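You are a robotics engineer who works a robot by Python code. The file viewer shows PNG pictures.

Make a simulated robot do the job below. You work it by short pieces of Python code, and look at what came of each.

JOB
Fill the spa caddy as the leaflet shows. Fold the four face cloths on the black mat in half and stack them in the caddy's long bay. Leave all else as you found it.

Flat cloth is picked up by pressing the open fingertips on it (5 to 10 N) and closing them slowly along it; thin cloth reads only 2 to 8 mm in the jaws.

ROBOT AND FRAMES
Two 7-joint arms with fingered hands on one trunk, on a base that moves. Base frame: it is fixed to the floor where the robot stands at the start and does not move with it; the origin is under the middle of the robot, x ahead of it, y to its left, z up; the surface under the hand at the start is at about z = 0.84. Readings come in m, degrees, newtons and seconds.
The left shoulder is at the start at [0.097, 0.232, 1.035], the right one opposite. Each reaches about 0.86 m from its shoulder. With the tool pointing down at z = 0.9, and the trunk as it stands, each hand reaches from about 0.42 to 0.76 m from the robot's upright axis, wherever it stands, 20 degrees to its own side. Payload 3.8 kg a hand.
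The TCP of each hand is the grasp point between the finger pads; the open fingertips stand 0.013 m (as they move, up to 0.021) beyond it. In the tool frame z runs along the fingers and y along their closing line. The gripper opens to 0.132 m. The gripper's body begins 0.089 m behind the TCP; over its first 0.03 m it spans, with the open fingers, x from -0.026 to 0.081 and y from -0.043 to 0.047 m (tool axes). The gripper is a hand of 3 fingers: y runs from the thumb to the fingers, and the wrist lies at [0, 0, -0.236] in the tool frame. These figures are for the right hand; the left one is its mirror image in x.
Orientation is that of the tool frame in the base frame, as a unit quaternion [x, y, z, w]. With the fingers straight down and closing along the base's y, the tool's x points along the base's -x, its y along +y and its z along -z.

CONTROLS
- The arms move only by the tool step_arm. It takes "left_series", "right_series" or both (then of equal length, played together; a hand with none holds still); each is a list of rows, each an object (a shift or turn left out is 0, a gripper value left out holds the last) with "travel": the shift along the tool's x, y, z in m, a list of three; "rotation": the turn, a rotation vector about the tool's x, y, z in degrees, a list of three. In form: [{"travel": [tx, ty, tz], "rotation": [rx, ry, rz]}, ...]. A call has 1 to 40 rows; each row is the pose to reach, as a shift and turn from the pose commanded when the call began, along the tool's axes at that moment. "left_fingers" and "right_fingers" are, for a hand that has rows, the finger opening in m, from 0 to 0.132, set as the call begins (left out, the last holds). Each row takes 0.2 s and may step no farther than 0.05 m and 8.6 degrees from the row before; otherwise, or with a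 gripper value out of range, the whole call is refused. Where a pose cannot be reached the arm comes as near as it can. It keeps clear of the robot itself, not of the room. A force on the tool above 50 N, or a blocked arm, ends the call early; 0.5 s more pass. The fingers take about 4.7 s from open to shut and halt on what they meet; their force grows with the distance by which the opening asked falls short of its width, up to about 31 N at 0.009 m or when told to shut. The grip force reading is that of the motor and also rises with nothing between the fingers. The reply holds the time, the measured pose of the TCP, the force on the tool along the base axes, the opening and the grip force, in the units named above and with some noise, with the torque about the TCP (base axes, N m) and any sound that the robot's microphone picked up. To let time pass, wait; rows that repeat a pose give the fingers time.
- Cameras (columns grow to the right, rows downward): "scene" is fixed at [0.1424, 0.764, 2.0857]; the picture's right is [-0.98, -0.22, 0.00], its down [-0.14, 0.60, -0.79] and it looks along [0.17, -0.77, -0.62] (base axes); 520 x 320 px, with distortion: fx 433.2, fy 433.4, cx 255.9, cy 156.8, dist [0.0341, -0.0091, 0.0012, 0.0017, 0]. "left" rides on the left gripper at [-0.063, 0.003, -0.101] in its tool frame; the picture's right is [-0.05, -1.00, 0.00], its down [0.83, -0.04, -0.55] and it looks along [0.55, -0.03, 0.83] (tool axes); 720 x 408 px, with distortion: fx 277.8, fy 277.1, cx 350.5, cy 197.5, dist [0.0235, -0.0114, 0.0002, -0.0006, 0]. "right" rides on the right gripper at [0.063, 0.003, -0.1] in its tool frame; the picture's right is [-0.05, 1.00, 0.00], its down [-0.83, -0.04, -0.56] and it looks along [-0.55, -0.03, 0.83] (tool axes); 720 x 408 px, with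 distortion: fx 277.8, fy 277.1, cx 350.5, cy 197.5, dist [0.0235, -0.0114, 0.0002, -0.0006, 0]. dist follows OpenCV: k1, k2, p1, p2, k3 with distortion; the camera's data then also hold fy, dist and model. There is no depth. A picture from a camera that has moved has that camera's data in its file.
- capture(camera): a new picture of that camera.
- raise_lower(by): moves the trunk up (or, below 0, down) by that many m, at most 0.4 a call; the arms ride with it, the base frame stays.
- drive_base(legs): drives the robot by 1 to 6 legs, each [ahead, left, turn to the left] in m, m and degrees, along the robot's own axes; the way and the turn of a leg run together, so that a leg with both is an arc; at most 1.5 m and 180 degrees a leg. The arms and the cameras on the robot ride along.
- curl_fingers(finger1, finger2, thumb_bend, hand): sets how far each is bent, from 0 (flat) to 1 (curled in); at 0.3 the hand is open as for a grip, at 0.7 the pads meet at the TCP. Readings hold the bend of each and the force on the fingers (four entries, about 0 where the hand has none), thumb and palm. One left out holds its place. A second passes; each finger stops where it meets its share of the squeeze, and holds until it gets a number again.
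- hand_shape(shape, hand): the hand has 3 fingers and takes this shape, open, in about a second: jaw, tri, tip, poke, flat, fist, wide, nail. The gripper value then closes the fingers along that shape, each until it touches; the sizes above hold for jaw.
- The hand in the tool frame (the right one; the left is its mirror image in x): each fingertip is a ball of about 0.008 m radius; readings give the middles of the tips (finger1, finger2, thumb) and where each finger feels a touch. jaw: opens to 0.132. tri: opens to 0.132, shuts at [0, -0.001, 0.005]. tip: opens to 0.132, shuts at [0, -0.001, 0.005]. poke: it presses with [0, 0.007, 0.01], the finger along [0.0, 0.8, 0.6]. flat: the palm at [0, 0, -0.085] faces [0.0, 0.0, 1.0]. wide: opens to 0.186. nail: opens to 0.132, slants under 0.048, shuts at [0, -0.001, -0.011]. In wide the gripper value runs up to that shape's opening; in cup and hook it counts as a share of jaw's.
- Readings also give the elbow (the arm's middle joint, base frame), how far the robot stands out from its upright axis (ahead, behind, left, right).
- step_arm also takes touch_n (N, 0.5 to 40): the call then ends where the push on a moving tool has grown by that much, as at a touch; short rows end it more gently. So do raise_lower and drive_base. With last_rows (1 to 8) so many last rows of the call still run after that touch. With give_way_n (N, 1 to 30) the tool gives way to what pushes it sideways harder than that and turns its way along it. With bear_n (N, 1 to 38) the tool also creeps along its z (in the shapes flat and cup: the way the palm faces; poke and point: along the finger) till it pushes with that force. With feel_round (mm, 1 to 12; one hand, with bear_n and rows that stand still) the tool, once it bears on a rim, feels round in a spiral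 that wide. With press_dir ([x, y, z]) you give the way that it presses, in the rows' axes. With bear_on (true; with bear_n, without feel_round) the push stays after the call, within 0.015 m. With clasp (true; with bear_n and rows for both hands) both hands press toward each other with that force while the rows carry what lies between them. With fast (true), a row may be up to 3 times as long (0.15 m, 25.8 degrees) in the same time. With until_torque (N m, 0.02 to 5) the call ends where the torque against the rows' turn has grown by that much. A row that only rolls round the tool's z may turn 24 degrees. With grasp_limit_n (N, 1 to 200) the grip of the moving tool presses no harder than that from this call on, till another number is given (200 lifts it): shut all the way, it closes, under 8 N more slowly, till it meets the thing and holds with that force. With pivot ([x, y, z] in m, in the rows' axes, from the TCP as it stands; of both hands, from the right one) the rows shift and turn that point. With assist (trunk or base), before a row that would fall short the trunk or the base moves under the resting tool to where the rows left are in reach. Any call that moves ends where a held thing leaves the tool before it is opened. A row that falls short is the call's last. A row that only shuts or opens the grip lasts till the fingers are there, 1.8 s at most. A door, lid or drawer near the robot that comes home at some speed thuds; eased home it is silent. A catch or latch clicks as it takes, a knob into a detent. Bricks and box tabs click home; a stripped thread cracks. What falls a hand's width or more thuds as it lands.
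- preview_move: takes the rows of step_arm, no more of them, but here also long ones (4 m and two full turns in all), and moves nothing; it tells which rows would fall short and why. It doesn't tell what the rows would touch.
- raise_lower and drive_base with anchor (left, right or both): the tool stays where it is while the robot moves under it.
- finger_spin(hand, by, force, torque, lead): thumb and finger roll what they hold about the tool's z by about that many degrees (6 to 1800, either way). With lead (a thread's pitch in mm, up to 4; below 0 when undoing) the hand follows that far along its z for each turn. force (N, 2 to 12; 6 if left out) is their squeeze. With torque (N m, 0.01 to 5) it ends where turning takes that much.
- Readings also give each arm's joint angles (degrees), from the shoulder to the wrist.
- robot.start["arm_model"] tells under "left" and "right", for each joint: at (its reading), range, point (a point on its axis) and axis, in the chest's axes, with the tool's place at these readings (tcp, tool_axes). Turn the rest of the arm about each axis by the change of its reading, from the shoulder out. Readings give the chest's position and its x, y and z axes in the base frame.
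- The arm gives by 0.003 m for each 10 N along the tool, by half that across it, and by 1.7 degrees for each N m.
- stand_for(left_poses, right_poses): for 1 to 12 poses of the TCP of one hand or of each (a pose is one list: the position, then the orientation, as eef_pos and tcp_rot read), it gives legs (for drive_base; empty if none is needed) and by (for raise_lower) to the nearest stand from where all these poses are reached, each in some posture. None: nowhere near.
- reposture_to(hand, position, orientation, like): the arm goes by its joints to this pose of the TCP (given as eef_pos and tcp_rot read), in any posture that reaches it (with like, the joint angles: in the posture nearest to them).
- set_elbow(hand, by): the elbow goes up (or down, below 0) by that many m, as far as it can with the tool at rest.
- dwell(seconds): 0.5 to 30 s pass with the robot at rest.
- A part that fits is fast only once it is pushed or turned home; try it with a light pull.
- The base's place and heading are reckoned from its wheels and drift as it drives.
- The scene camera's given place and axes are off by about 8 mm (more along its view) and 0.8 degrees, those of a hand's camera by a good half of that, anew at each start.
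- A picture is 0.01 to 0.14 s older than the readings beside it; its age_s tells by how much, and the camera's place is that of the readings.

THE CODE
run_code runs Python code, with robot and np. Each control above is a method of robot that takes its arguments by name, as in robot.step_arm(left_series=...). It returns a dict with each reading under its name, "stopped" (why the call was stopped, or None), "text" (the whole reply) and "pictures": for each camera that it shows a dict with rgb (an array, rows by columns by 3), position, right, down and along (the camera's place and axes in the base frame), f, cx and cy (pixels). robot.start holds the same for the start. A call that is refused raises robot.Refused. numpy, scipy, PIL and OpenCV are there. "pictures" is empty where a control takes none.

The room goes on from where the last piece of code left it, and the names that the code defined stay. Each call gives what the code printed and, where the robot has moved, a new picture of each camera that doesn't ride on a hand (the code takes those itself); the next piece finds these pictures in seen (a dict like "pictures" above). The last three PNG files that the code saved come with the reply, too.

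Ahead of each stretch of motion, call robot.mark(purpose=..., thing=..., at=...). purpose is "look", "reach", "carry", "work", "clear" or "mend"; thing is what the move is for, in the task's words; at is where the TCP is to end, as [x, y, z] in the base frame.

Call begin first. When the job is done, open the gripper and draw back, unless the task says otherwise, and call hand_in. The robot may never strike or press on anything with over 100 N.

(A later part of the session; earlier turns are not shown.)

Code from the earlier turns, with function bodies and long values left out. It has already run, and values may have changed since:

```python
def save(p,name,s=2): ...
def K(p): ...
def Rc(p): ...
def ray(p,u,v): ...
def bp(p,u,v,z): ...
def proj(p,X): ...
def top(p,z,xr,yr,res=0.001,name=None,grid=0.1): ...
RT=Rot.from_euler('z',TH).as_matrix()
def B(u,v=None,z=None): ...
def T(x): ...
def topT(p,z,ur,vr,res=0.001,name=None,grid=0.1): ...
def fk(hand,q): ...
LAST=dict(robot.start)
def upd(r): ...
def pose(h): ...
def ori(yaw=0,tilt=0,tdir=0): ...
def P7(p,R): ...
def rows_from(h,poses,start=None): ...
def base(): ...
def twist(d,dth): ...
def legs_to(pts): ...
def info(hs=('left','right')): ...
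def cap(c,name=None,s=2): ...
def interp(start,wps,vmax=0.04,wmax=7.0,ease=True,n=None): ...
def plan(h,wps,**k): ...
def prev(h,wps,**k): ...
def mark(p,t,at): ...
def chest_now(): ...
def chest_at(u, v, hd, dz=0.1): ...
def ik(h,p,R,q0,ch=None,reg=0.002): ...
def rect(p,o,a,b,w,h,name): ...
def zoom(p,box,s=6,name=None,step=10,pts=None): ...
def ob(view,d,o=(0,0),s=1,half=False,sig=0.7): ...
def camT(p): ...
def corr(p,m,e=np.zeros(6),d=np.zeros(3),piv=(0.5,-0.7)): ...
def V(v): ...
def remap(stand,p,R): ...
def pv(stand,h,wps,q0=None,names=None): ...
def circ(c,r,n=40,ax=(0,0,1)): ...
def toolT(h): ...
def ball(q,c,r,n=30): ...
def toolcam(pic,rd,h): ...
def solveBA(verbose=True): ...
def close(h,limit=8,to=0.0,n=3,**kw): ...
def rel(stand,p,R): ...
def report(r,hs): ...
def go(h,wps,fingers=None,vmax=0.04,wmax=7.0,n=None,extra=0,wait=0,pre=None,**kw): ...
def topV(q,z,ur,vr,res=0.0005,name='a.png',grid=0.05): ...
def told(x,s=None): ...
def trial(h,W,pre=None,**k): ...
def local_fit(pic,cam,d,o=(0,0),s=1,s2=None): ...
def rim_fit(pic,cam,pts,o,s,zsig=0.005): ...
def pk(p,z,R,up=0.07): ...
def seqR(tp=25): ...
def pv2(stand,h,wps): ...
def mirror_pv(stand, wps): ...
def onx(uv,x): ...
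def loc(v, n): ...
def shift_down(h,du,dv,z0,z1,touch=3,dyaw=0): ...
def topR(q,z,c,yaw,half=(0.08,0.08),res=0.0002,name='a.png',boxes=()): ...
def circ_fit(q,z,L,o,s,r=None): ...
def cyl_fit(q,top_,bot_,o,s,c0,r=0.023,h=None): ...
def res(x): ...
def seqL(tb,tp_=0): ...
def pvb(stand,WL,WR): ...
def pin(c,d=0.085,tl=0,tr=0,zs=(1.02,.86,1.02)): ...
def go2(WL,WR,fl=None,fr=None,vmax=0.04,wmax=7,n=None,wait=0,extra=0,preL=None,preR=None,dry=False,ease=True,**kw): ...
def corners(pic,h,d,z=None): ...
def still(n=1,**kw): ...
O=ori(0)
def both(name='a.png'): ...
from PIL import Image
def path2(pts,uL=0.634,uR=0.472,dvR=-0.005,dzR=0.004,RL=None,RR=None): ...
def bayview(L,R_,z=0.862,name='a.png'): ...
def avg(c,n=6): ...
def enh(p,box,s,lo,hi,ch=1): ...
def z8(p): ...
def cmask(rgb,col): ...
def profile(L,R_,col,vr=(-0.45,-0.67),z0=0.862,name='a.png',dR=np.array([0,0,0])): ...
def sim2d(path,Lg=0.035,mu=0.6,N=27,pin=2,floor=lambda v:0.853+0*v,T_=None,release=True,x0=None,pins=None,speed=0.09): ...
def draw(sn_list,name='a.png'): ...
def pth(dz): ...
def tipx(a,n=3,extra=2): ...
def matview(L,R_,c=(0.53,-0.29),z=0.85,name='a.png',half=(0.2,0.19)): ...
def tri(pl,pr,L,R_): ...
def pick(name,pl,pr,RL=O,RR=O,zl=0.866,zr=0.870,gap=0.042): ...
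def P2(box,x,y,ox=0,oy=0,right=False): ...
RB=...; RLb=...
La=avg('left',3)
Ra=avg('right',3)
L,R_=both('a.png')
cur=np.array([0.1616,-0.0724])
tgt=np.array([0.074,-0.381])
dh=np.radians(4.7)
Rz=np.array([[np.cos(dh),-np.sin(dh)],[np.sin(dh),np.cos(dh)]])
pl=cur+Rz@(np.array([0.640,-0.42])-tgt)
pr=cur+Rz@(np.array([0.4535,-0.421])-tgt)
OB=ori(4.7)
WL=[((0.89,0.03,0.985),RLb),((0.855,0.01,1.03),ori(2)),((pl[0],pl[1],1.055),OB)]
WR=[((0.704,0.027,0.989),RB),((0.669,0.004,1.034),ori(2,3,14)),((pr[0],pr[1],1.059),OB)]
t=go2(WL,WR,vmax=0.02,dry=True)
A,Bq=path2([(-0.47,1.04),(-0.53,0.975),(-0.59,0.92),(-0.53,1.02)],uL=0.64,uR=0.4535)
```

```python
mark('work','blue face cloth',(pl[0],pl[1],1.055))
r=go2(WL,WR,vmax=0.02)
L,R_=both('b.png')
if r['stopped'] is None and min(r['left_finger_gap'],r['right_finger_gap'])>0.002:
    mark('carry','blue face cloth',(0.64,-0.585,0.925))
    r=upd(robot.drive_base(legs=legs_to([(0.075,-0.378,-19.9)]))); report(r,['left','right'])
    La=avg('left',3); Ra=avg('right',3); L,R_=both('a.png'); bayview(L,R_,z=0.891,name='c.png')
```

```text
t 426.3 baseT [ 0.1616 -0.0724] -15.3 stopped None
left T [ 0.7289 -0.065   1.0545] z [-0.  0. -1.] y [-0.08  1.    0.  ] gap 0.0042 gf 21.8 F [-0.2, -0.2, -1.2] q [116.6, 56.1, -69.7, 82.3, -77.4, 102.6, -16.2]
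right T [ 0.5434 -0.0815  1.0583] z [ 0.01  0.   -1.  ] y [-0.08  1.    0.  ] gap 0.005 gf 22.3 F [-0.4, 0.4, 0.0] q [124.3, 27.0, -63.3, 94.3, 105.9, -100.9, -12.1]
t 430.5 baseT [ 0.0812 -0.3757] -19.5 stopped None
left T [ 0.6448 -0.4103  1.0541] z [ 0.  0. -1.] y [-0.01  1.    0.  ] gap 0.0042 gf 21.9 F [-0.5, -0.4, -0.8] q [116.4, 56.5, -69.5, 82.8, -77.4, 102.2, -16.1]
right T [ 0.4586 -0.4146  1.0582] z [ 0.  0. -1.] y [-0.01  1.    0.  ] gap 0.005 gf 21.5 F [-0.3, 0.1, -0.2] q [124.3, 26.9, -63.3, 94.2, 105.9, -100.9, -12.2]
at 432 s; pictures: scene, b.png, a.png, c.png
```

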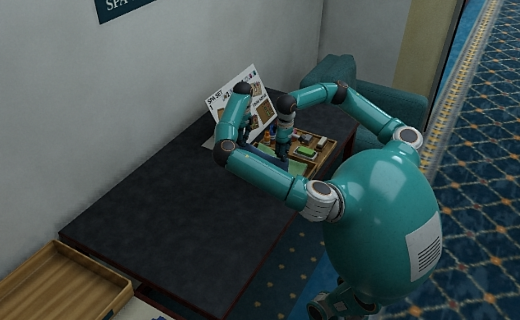

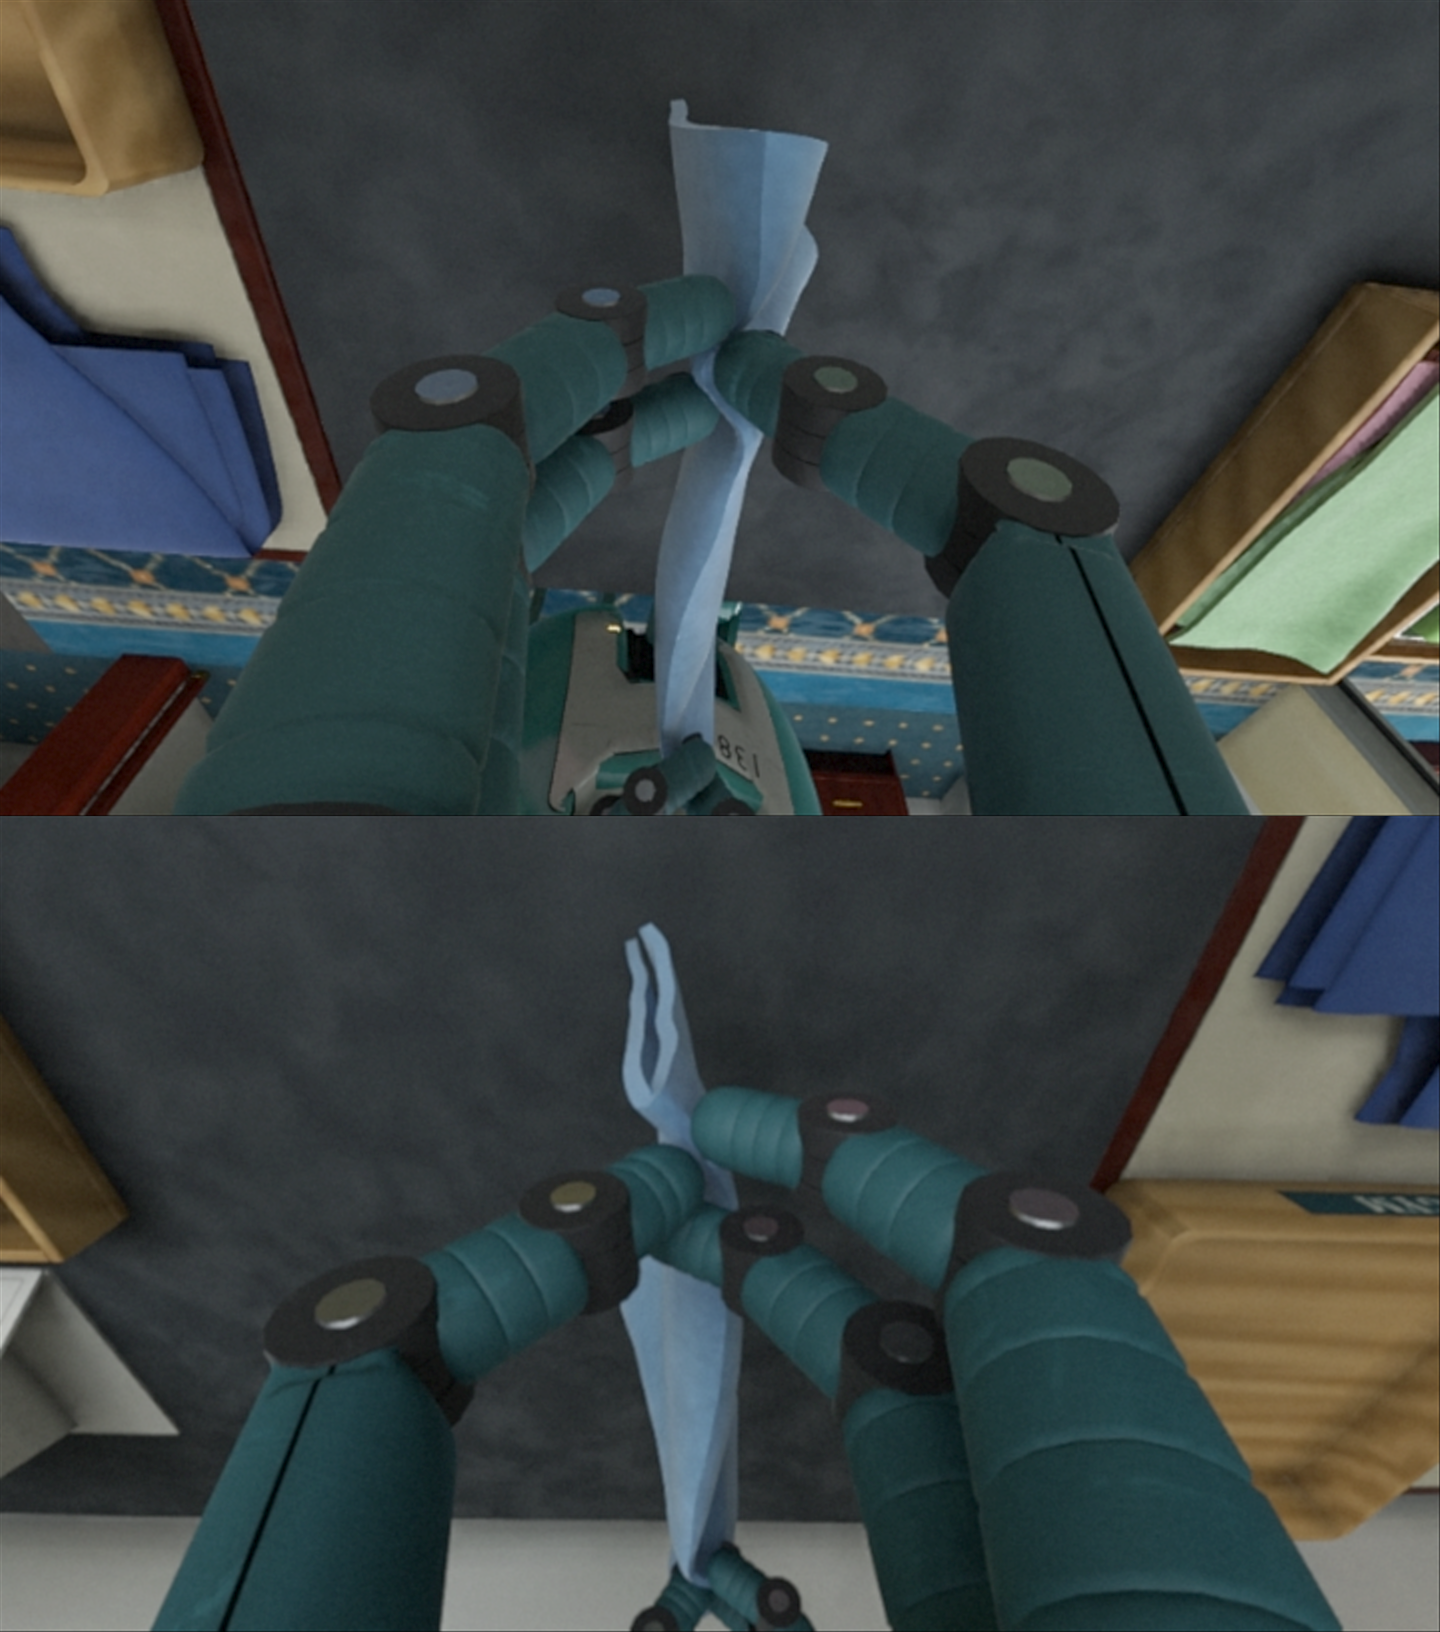

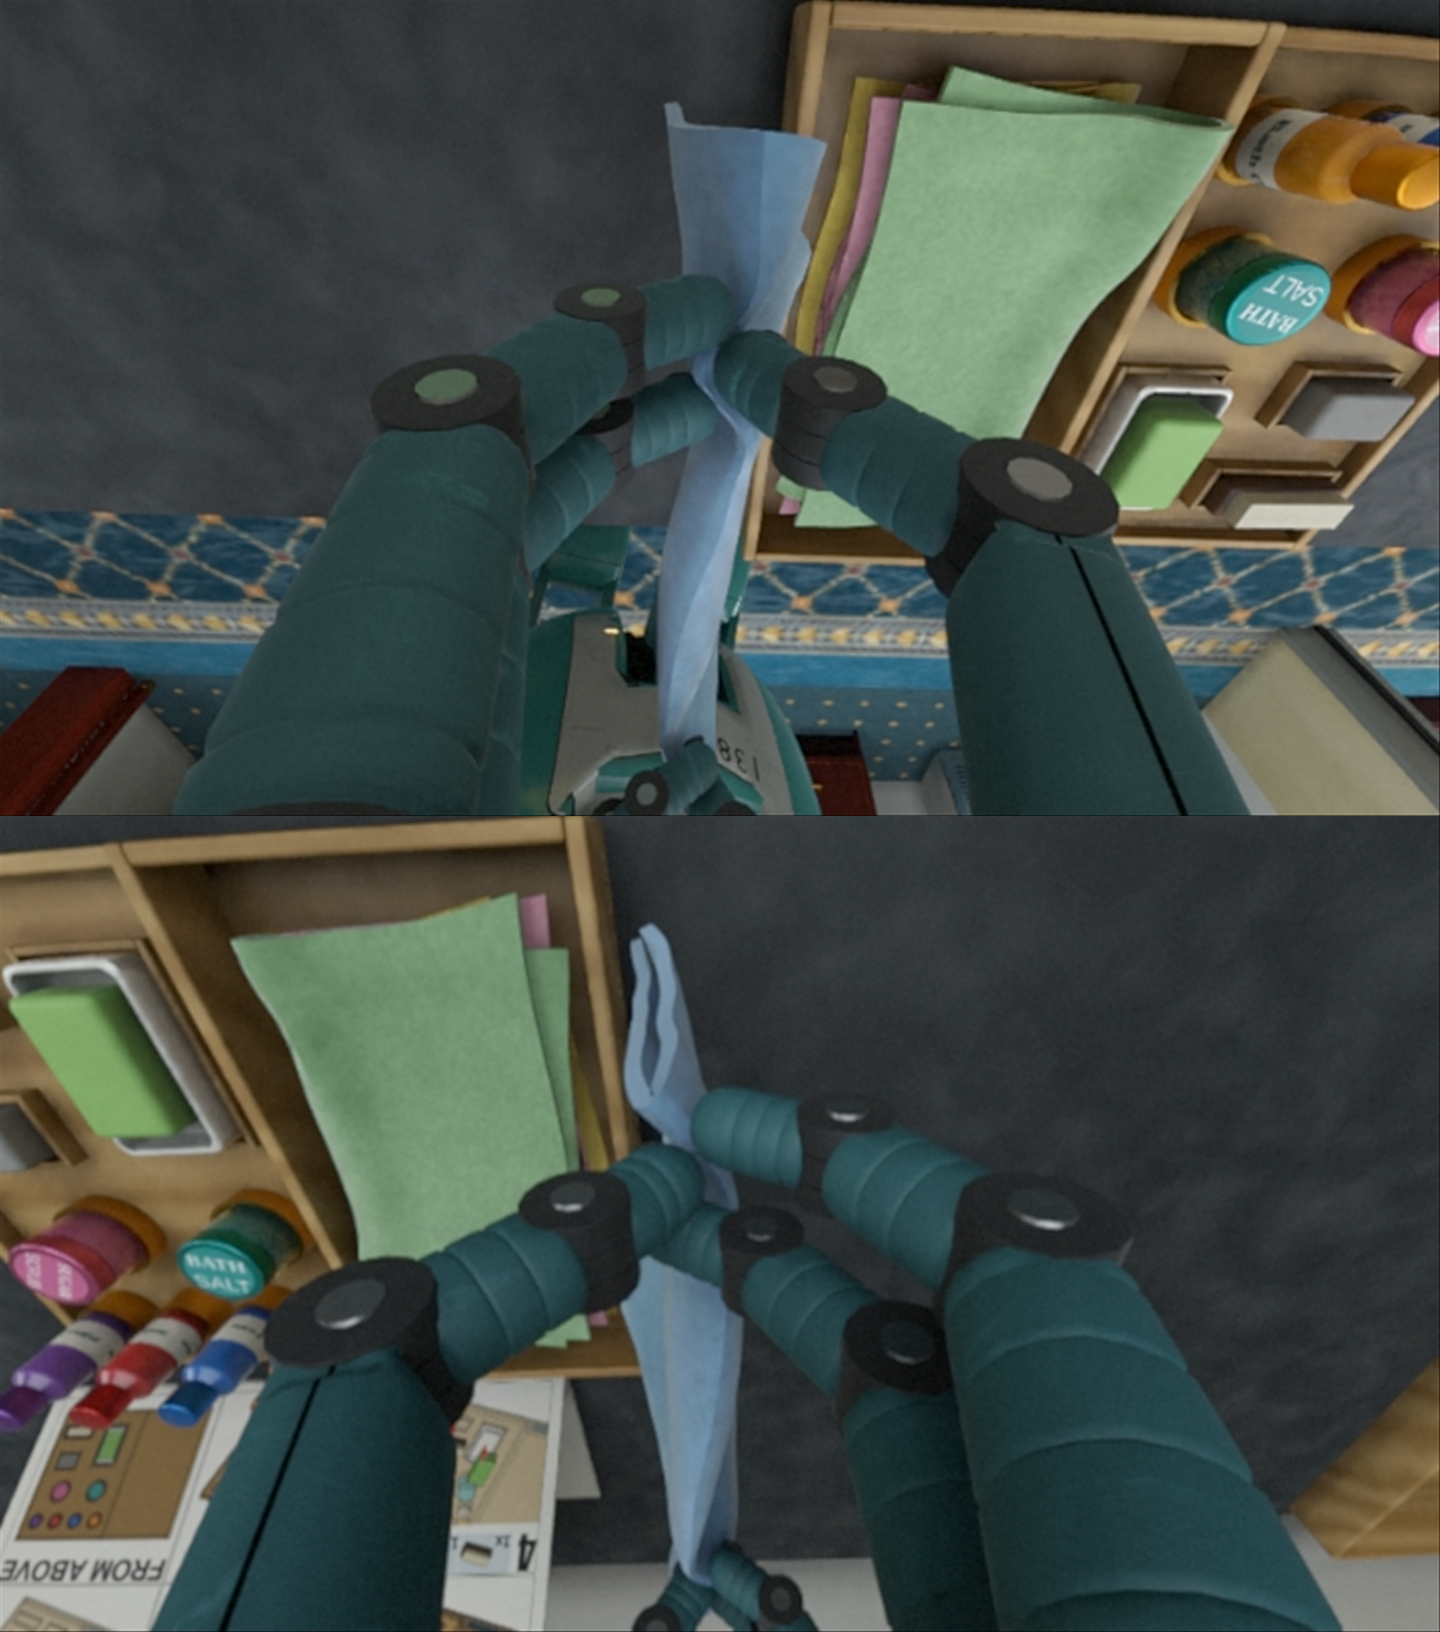

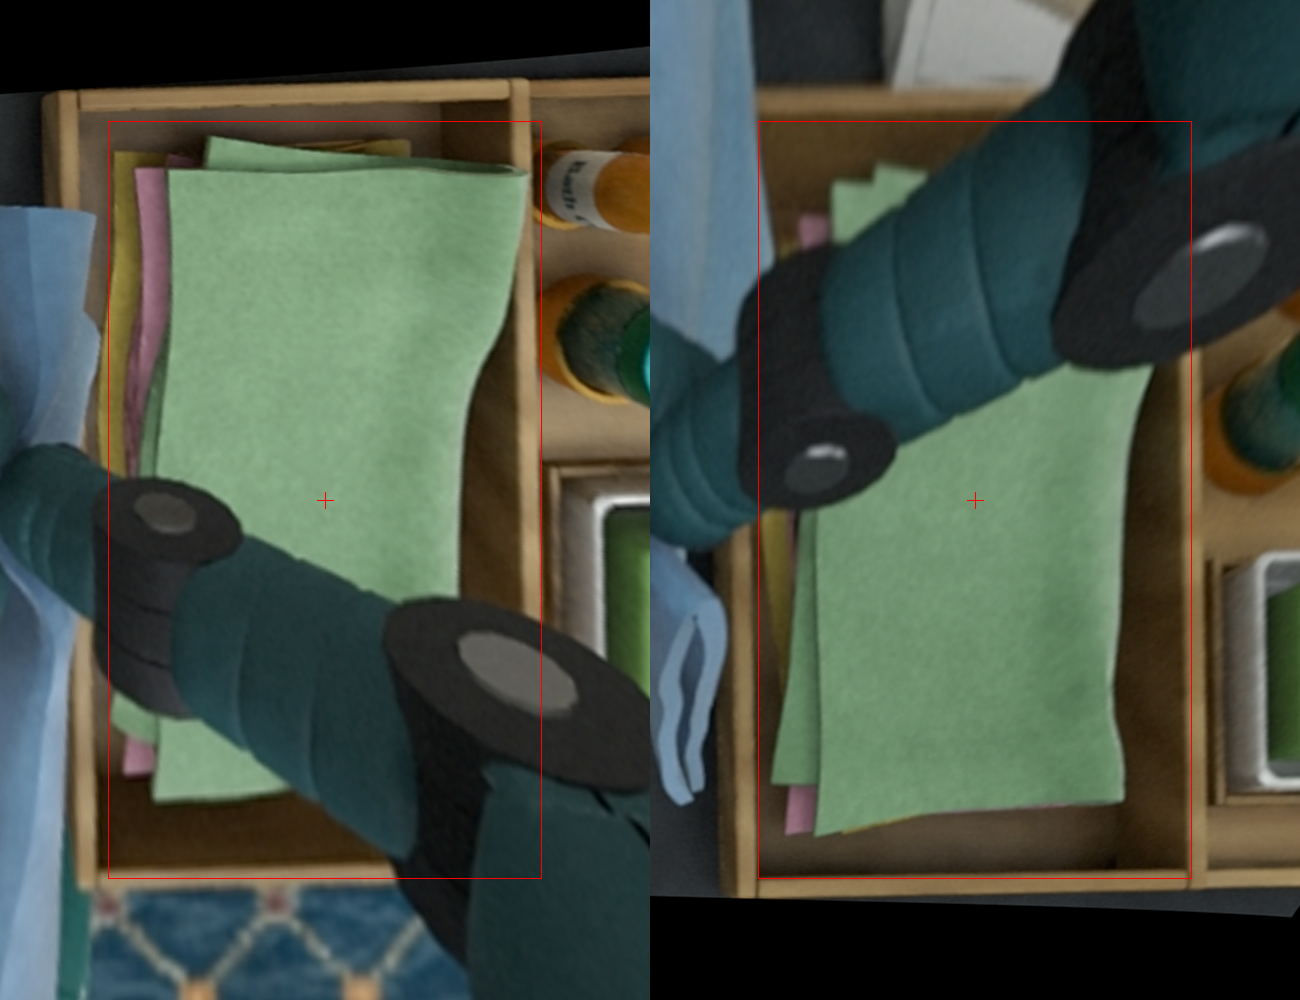

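```python
UL,UR=0.644,0.4578
WL=[((UL,-0.435,1.034),O),((UL,-0.470,1.022),O)]
WR=[((UR,-0.434,1.038),O),((UR,-0.464,1.026),O)]
r=go2(WL,WR,vmax=0.013,extra=1)
L,R_=both('a.png'); bayview(L,R_,z=0.888,name='b.png')
```

```text
t 434.8 baseT [ 0.0811 -0.3758] -19.5 stopped None
left T [ 0.6434 -0.4698  1.022 ] z [ 0.  0. -1.] y [-0.  1.  0.] gap 0.0042 gf 22.2 F [-0.3, -0.3, -0.7] q [115.8, 46.7, -71.3, 75.9, -80.5, 99.1, -15.1]
right T [ 0.4574 -0.4631  1.0257] z [ 0.  0. -1.] y [-0.  1.  0.] gap 0.005 gf 21.9 F [-0.4, 0.6, 0.0] q [118.2, 34.2, -64.0, 102.2, 103.2, -99.5, -13.3]
at 435 s; pictures: scene, a.png, b.png
```

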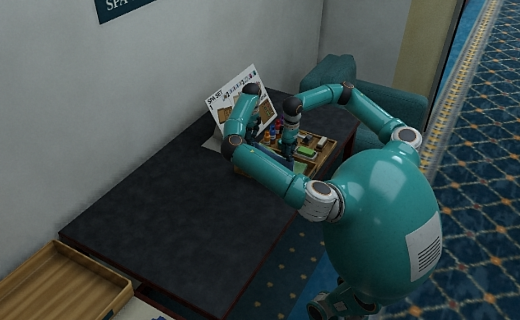

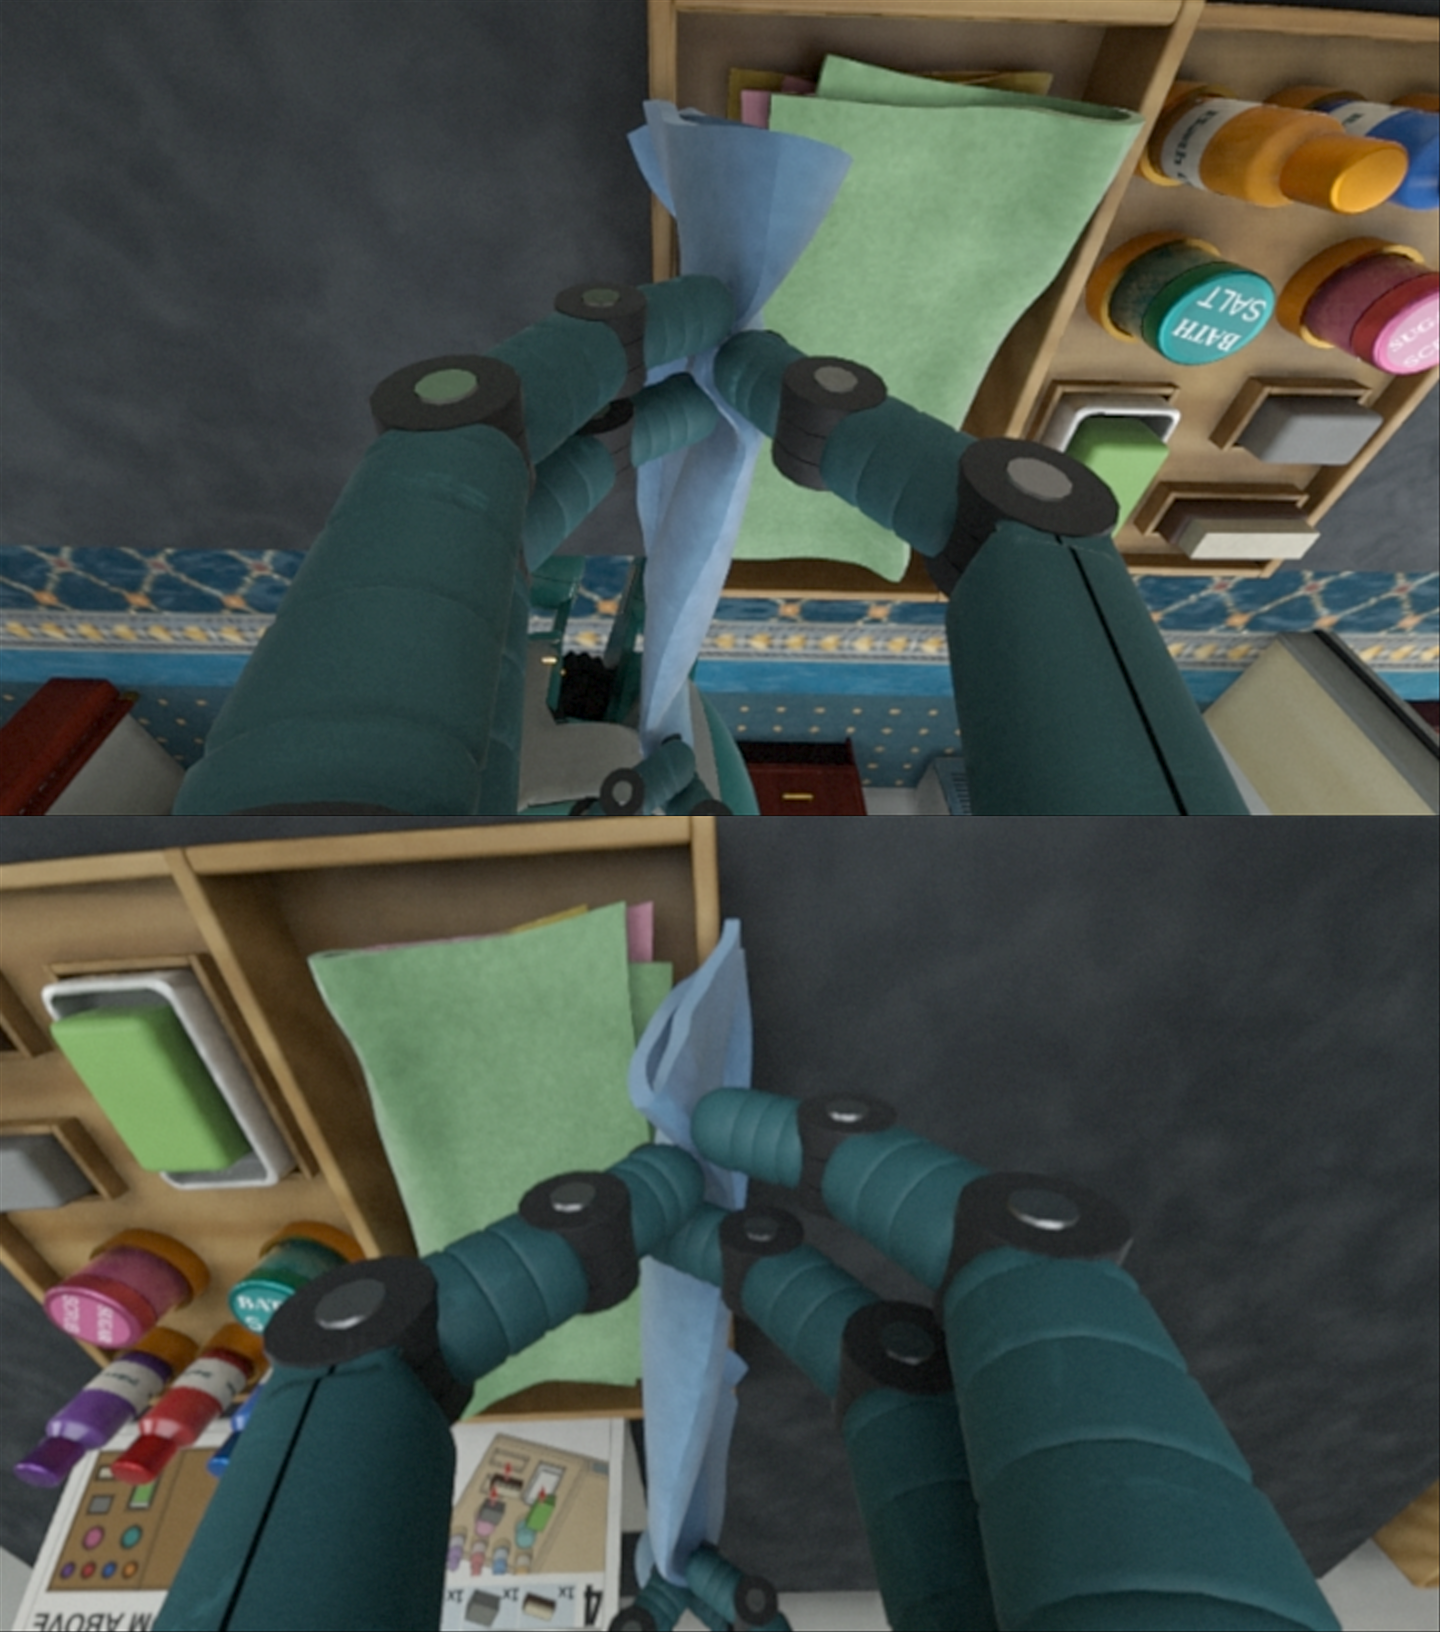

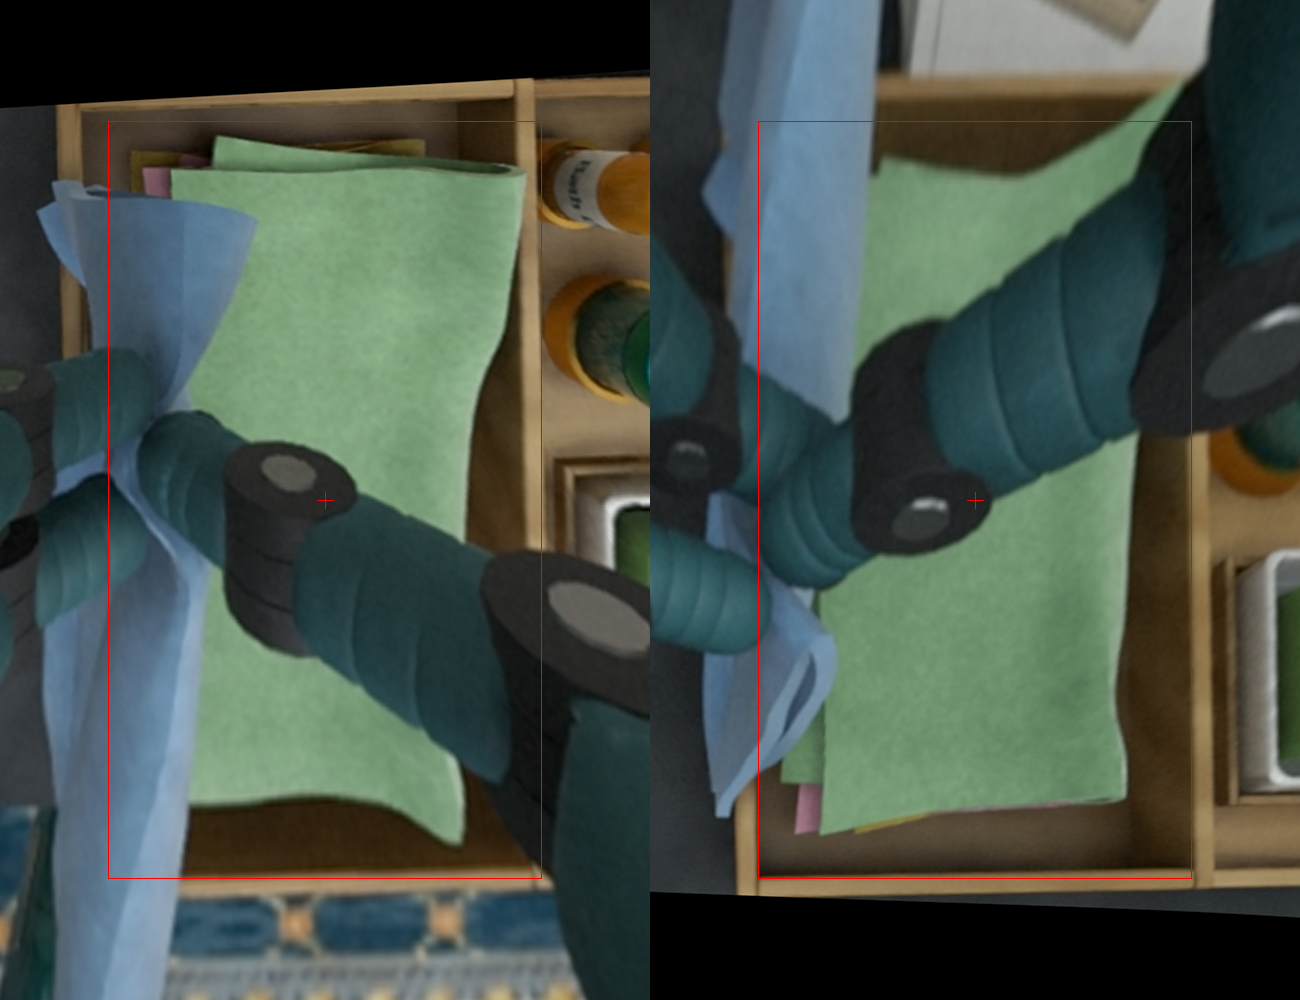

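```python
print(tri((627,135),(747,1369),L,R_))
print(tri((644,102),(737,1397),L,R_))
a=np.array(zoom(L,(290,30,410,130),6)); b=np.array(zoom(R_,(310,240,430,340),6)); c=np.array(zoom(R_,(290,40,410,140),6)); d=np.array(zoom(L,(280,230,400,330),6))
Image.fromarray(np.vstack([np.hstack([a,b]),np.hstack([c,d])])).save('a.png')
```

```text
(array([ 0.6702, -0.4401,  0.8967]), np.float64(0.006063040168560064))
(array([ 0.6823, -0.447 ,  0.9073]), np.float64(0.005579169711058685))
at 435 s; pictures: a.png
```

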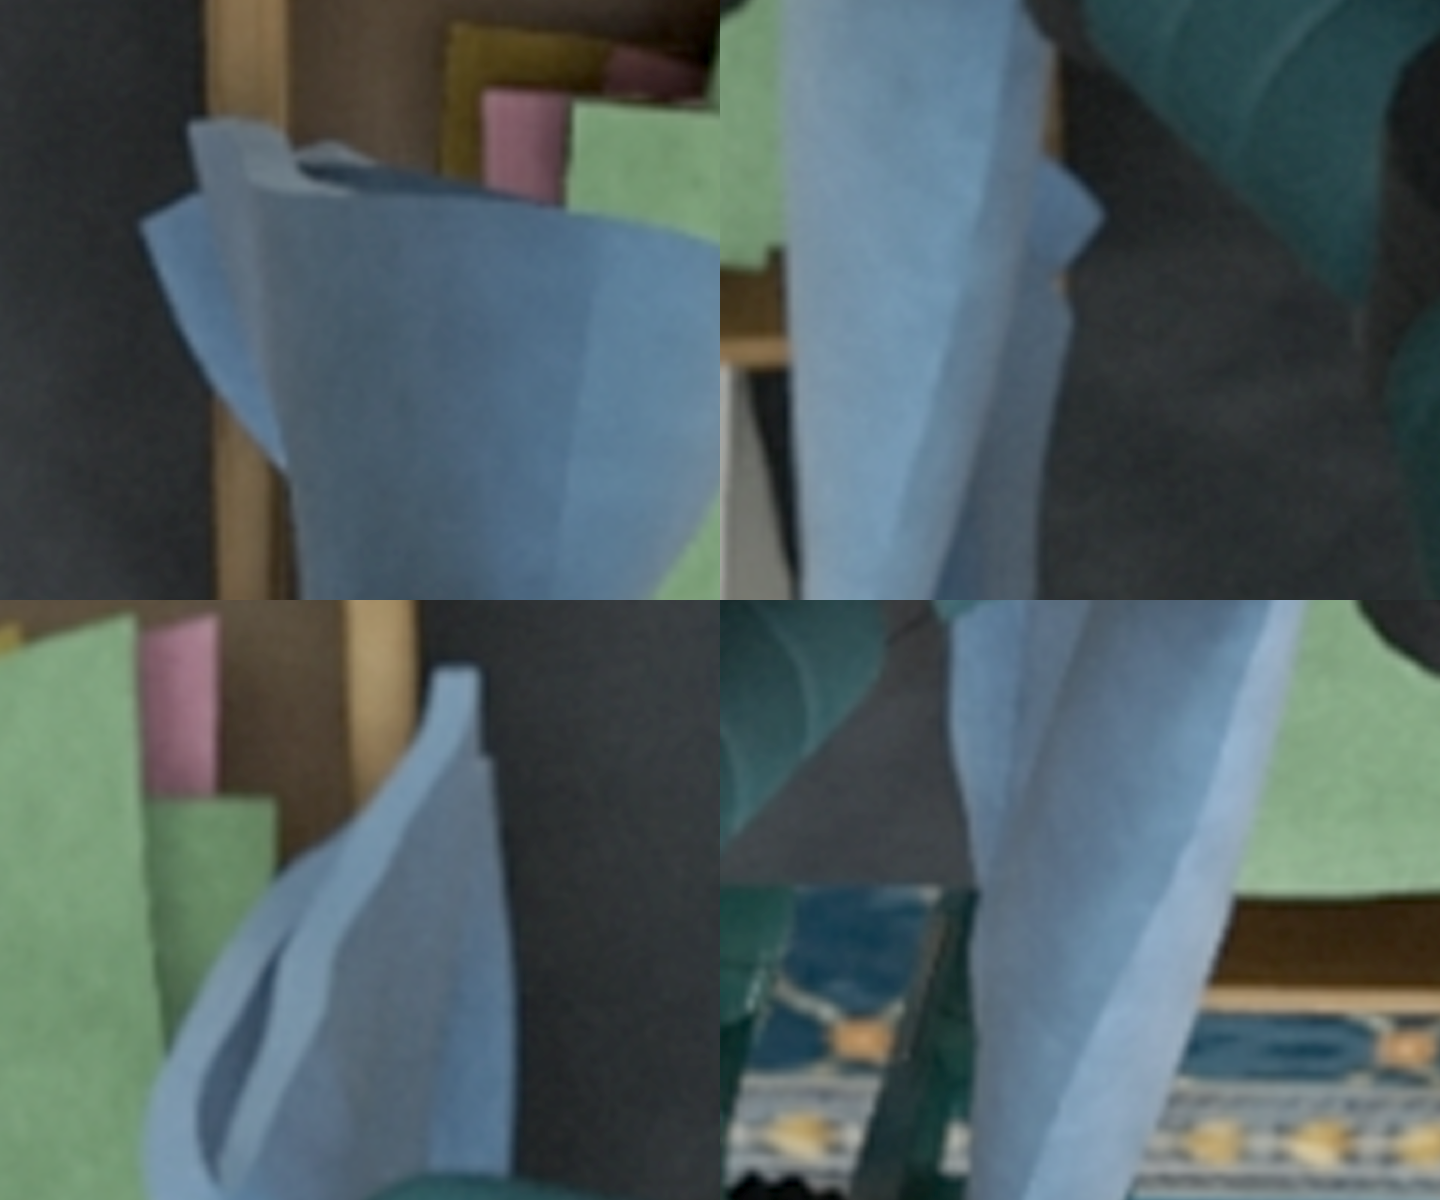

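```python
WL=[((UL,-0.473,1.038),O)]
WR=[((UR,-0.465,1.042),O)]
r=go2(WL,WR,vmax=0.008,extra=1)
L,R_=both('a.png'); bayview(L,R_,z=0.888,name='b.png')
```

```text
t 436.6 baseT [ 0.0811 -0.3758] -19.5 stopped None
left T [ 0.6449 -0.473   1.0382] z [-0.01 -0.   -1.  ] y [-0.  1. -0.] gap 0.0042 gf 22.1 F [-0.3, -0.2, -1.1] q [117.3, 46.0, -70.7, 73.4, -79.5, 100.7, -16.1]
right T [ 0.4575 -0.4657  1.0425] z [-0. -0. -1.] y [-0.  1. -0.] gap 0.005 gf 22.6 F [-0.3, 0.5, 0.2] q [119.6, 34.4, -62.9, 100.6, 105.0, -101.3, -14.1]
at 437 s; pictures: scene, a.png, b.png
```

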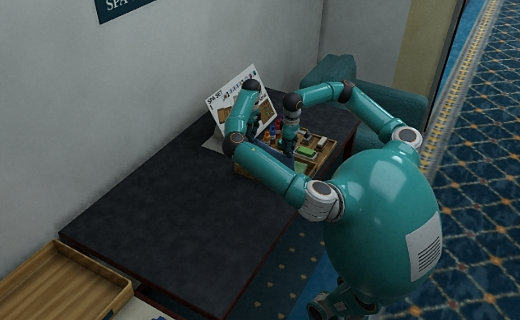

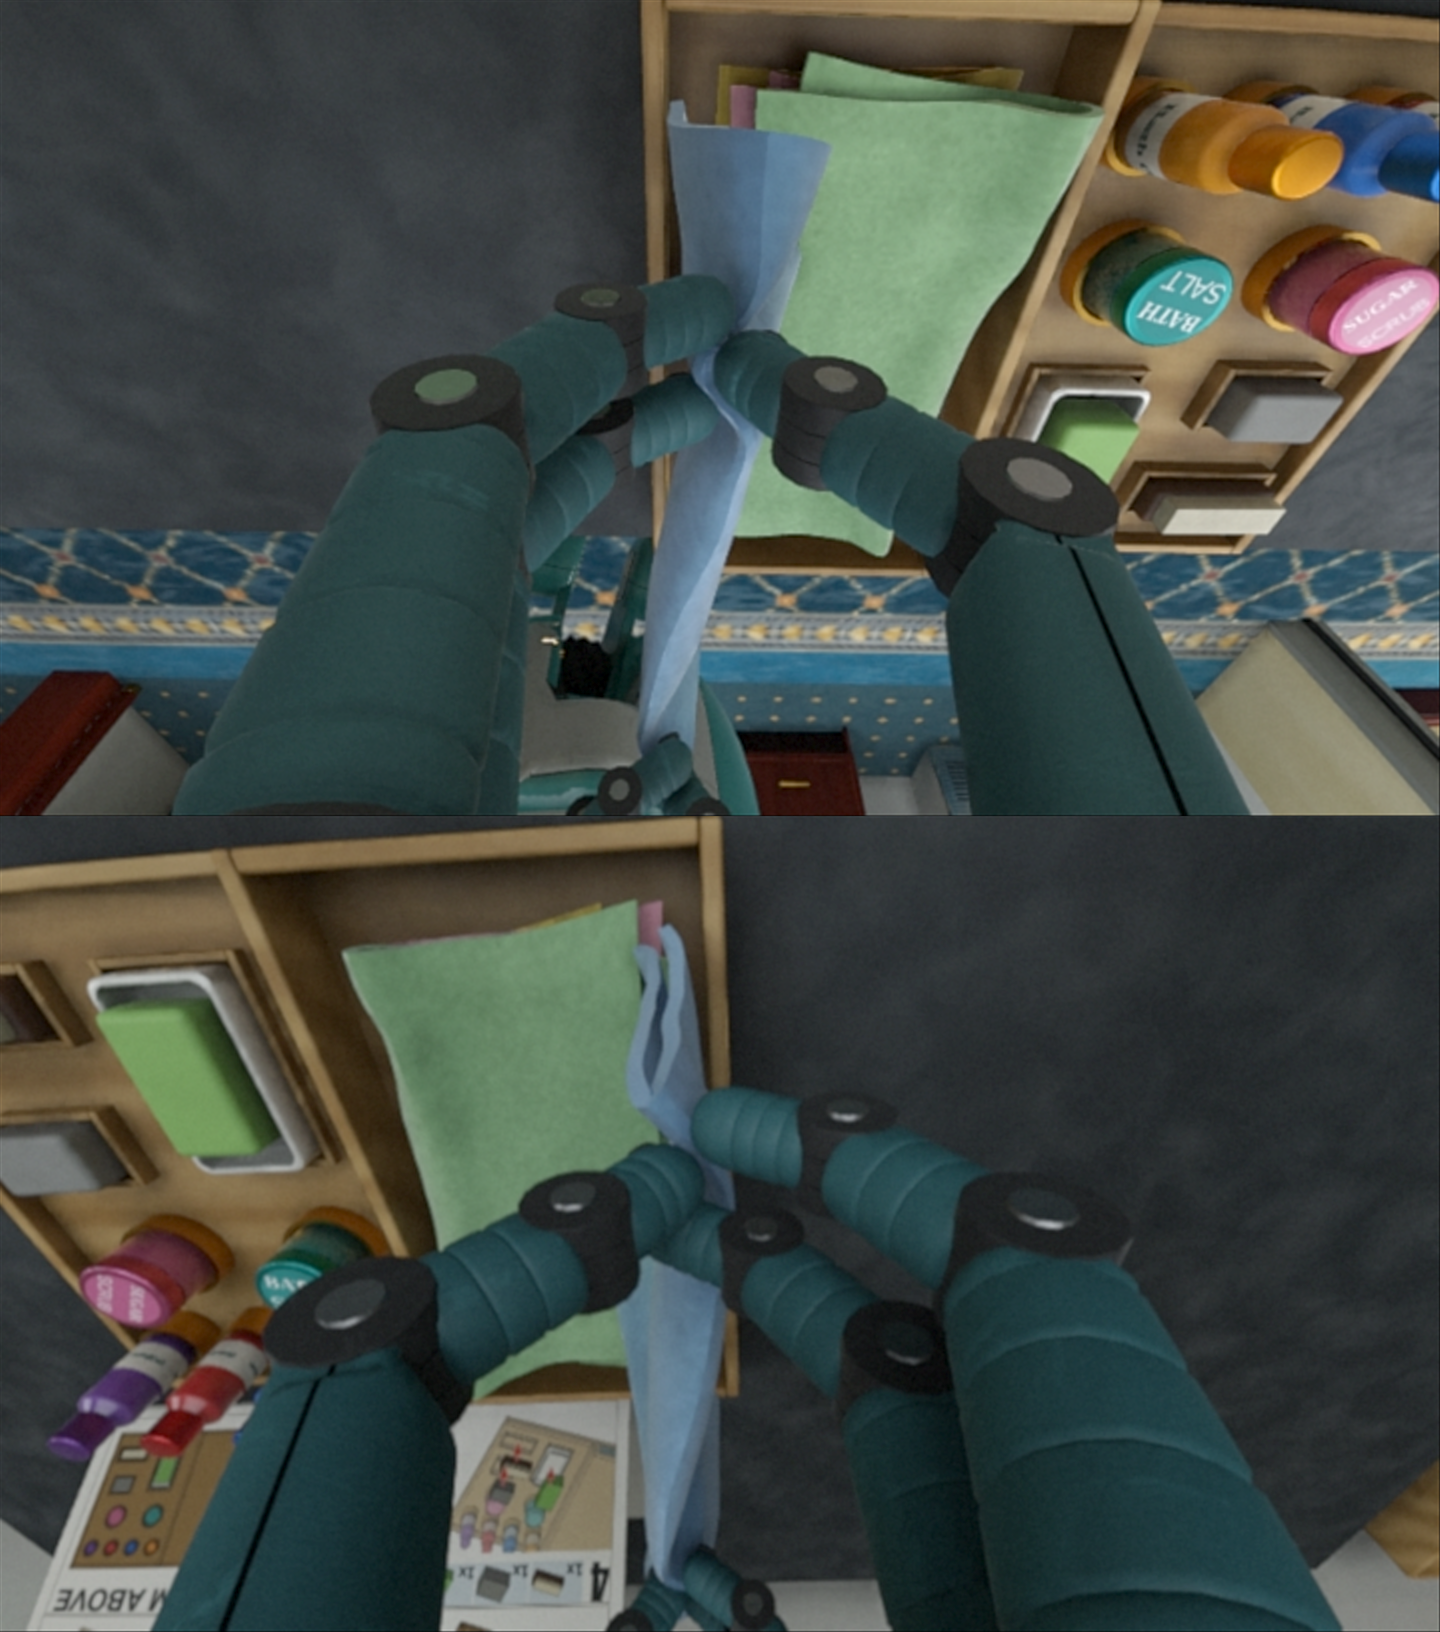

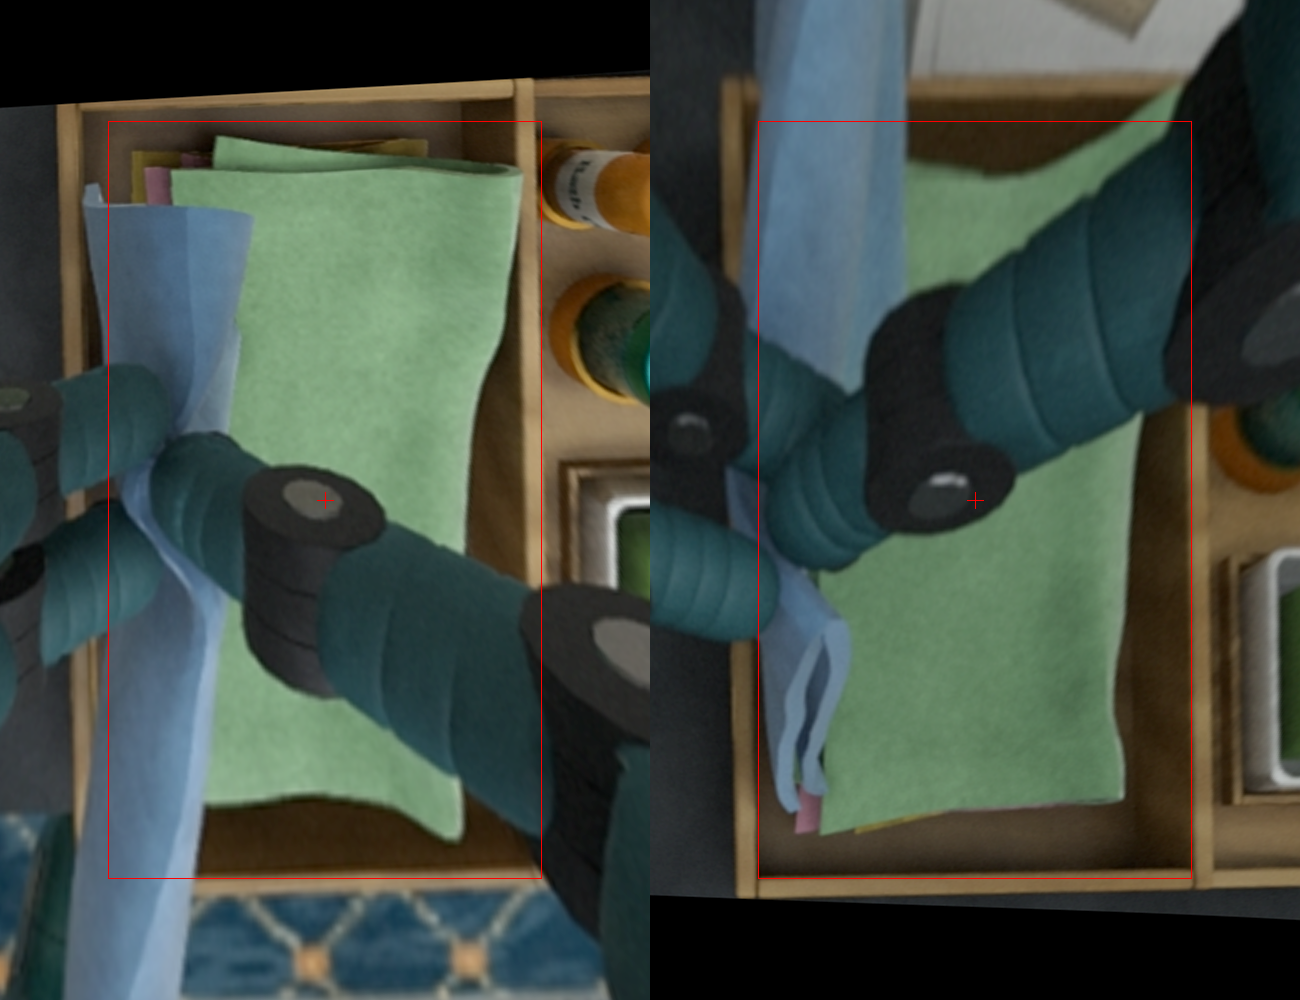

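```python
WL=[((UL,-0.490,1.026),O),((UL,-0.507,1.006),O),((UL,-0.535,0.980),O)]
WR=[((UR,-0.474,1.028),O),((UR,-0.484,1.008),O),((UR,-0.511,0.983),O)]
r=go2(WL,WR,vmax=0.009,extra=1)
L,R_=both('a.png'); bayview(L,R_,z=0.89,name='b.png')
```

```text
t 440.6 baseT [ 0.0811 -0.3758] -19.5 stopped None
left T [ 0.6434 -0.5348  0.9797] z [ 0.  0. -1.] y [-0.  1.  0.] gap 0.0042 gf 21.9 F [-0.5, -0.5, -0.6] q [115.1, 34.8, -73.5, 64.2, -83.7, 95.5, -16.0]
right T [ 0.4578 -0.511   0.9824] z [ 0.    0.01 -1.  ] y [0.01 1.   0.01] gap 0.005 gf 22.2 F [-0.2, 0.4, 0.0] q [111.8, 41.5, -66.1, 108.2, 99.6, -96.3, -16.5]
at 441 s; pictures: scene, a.png, b.png
```

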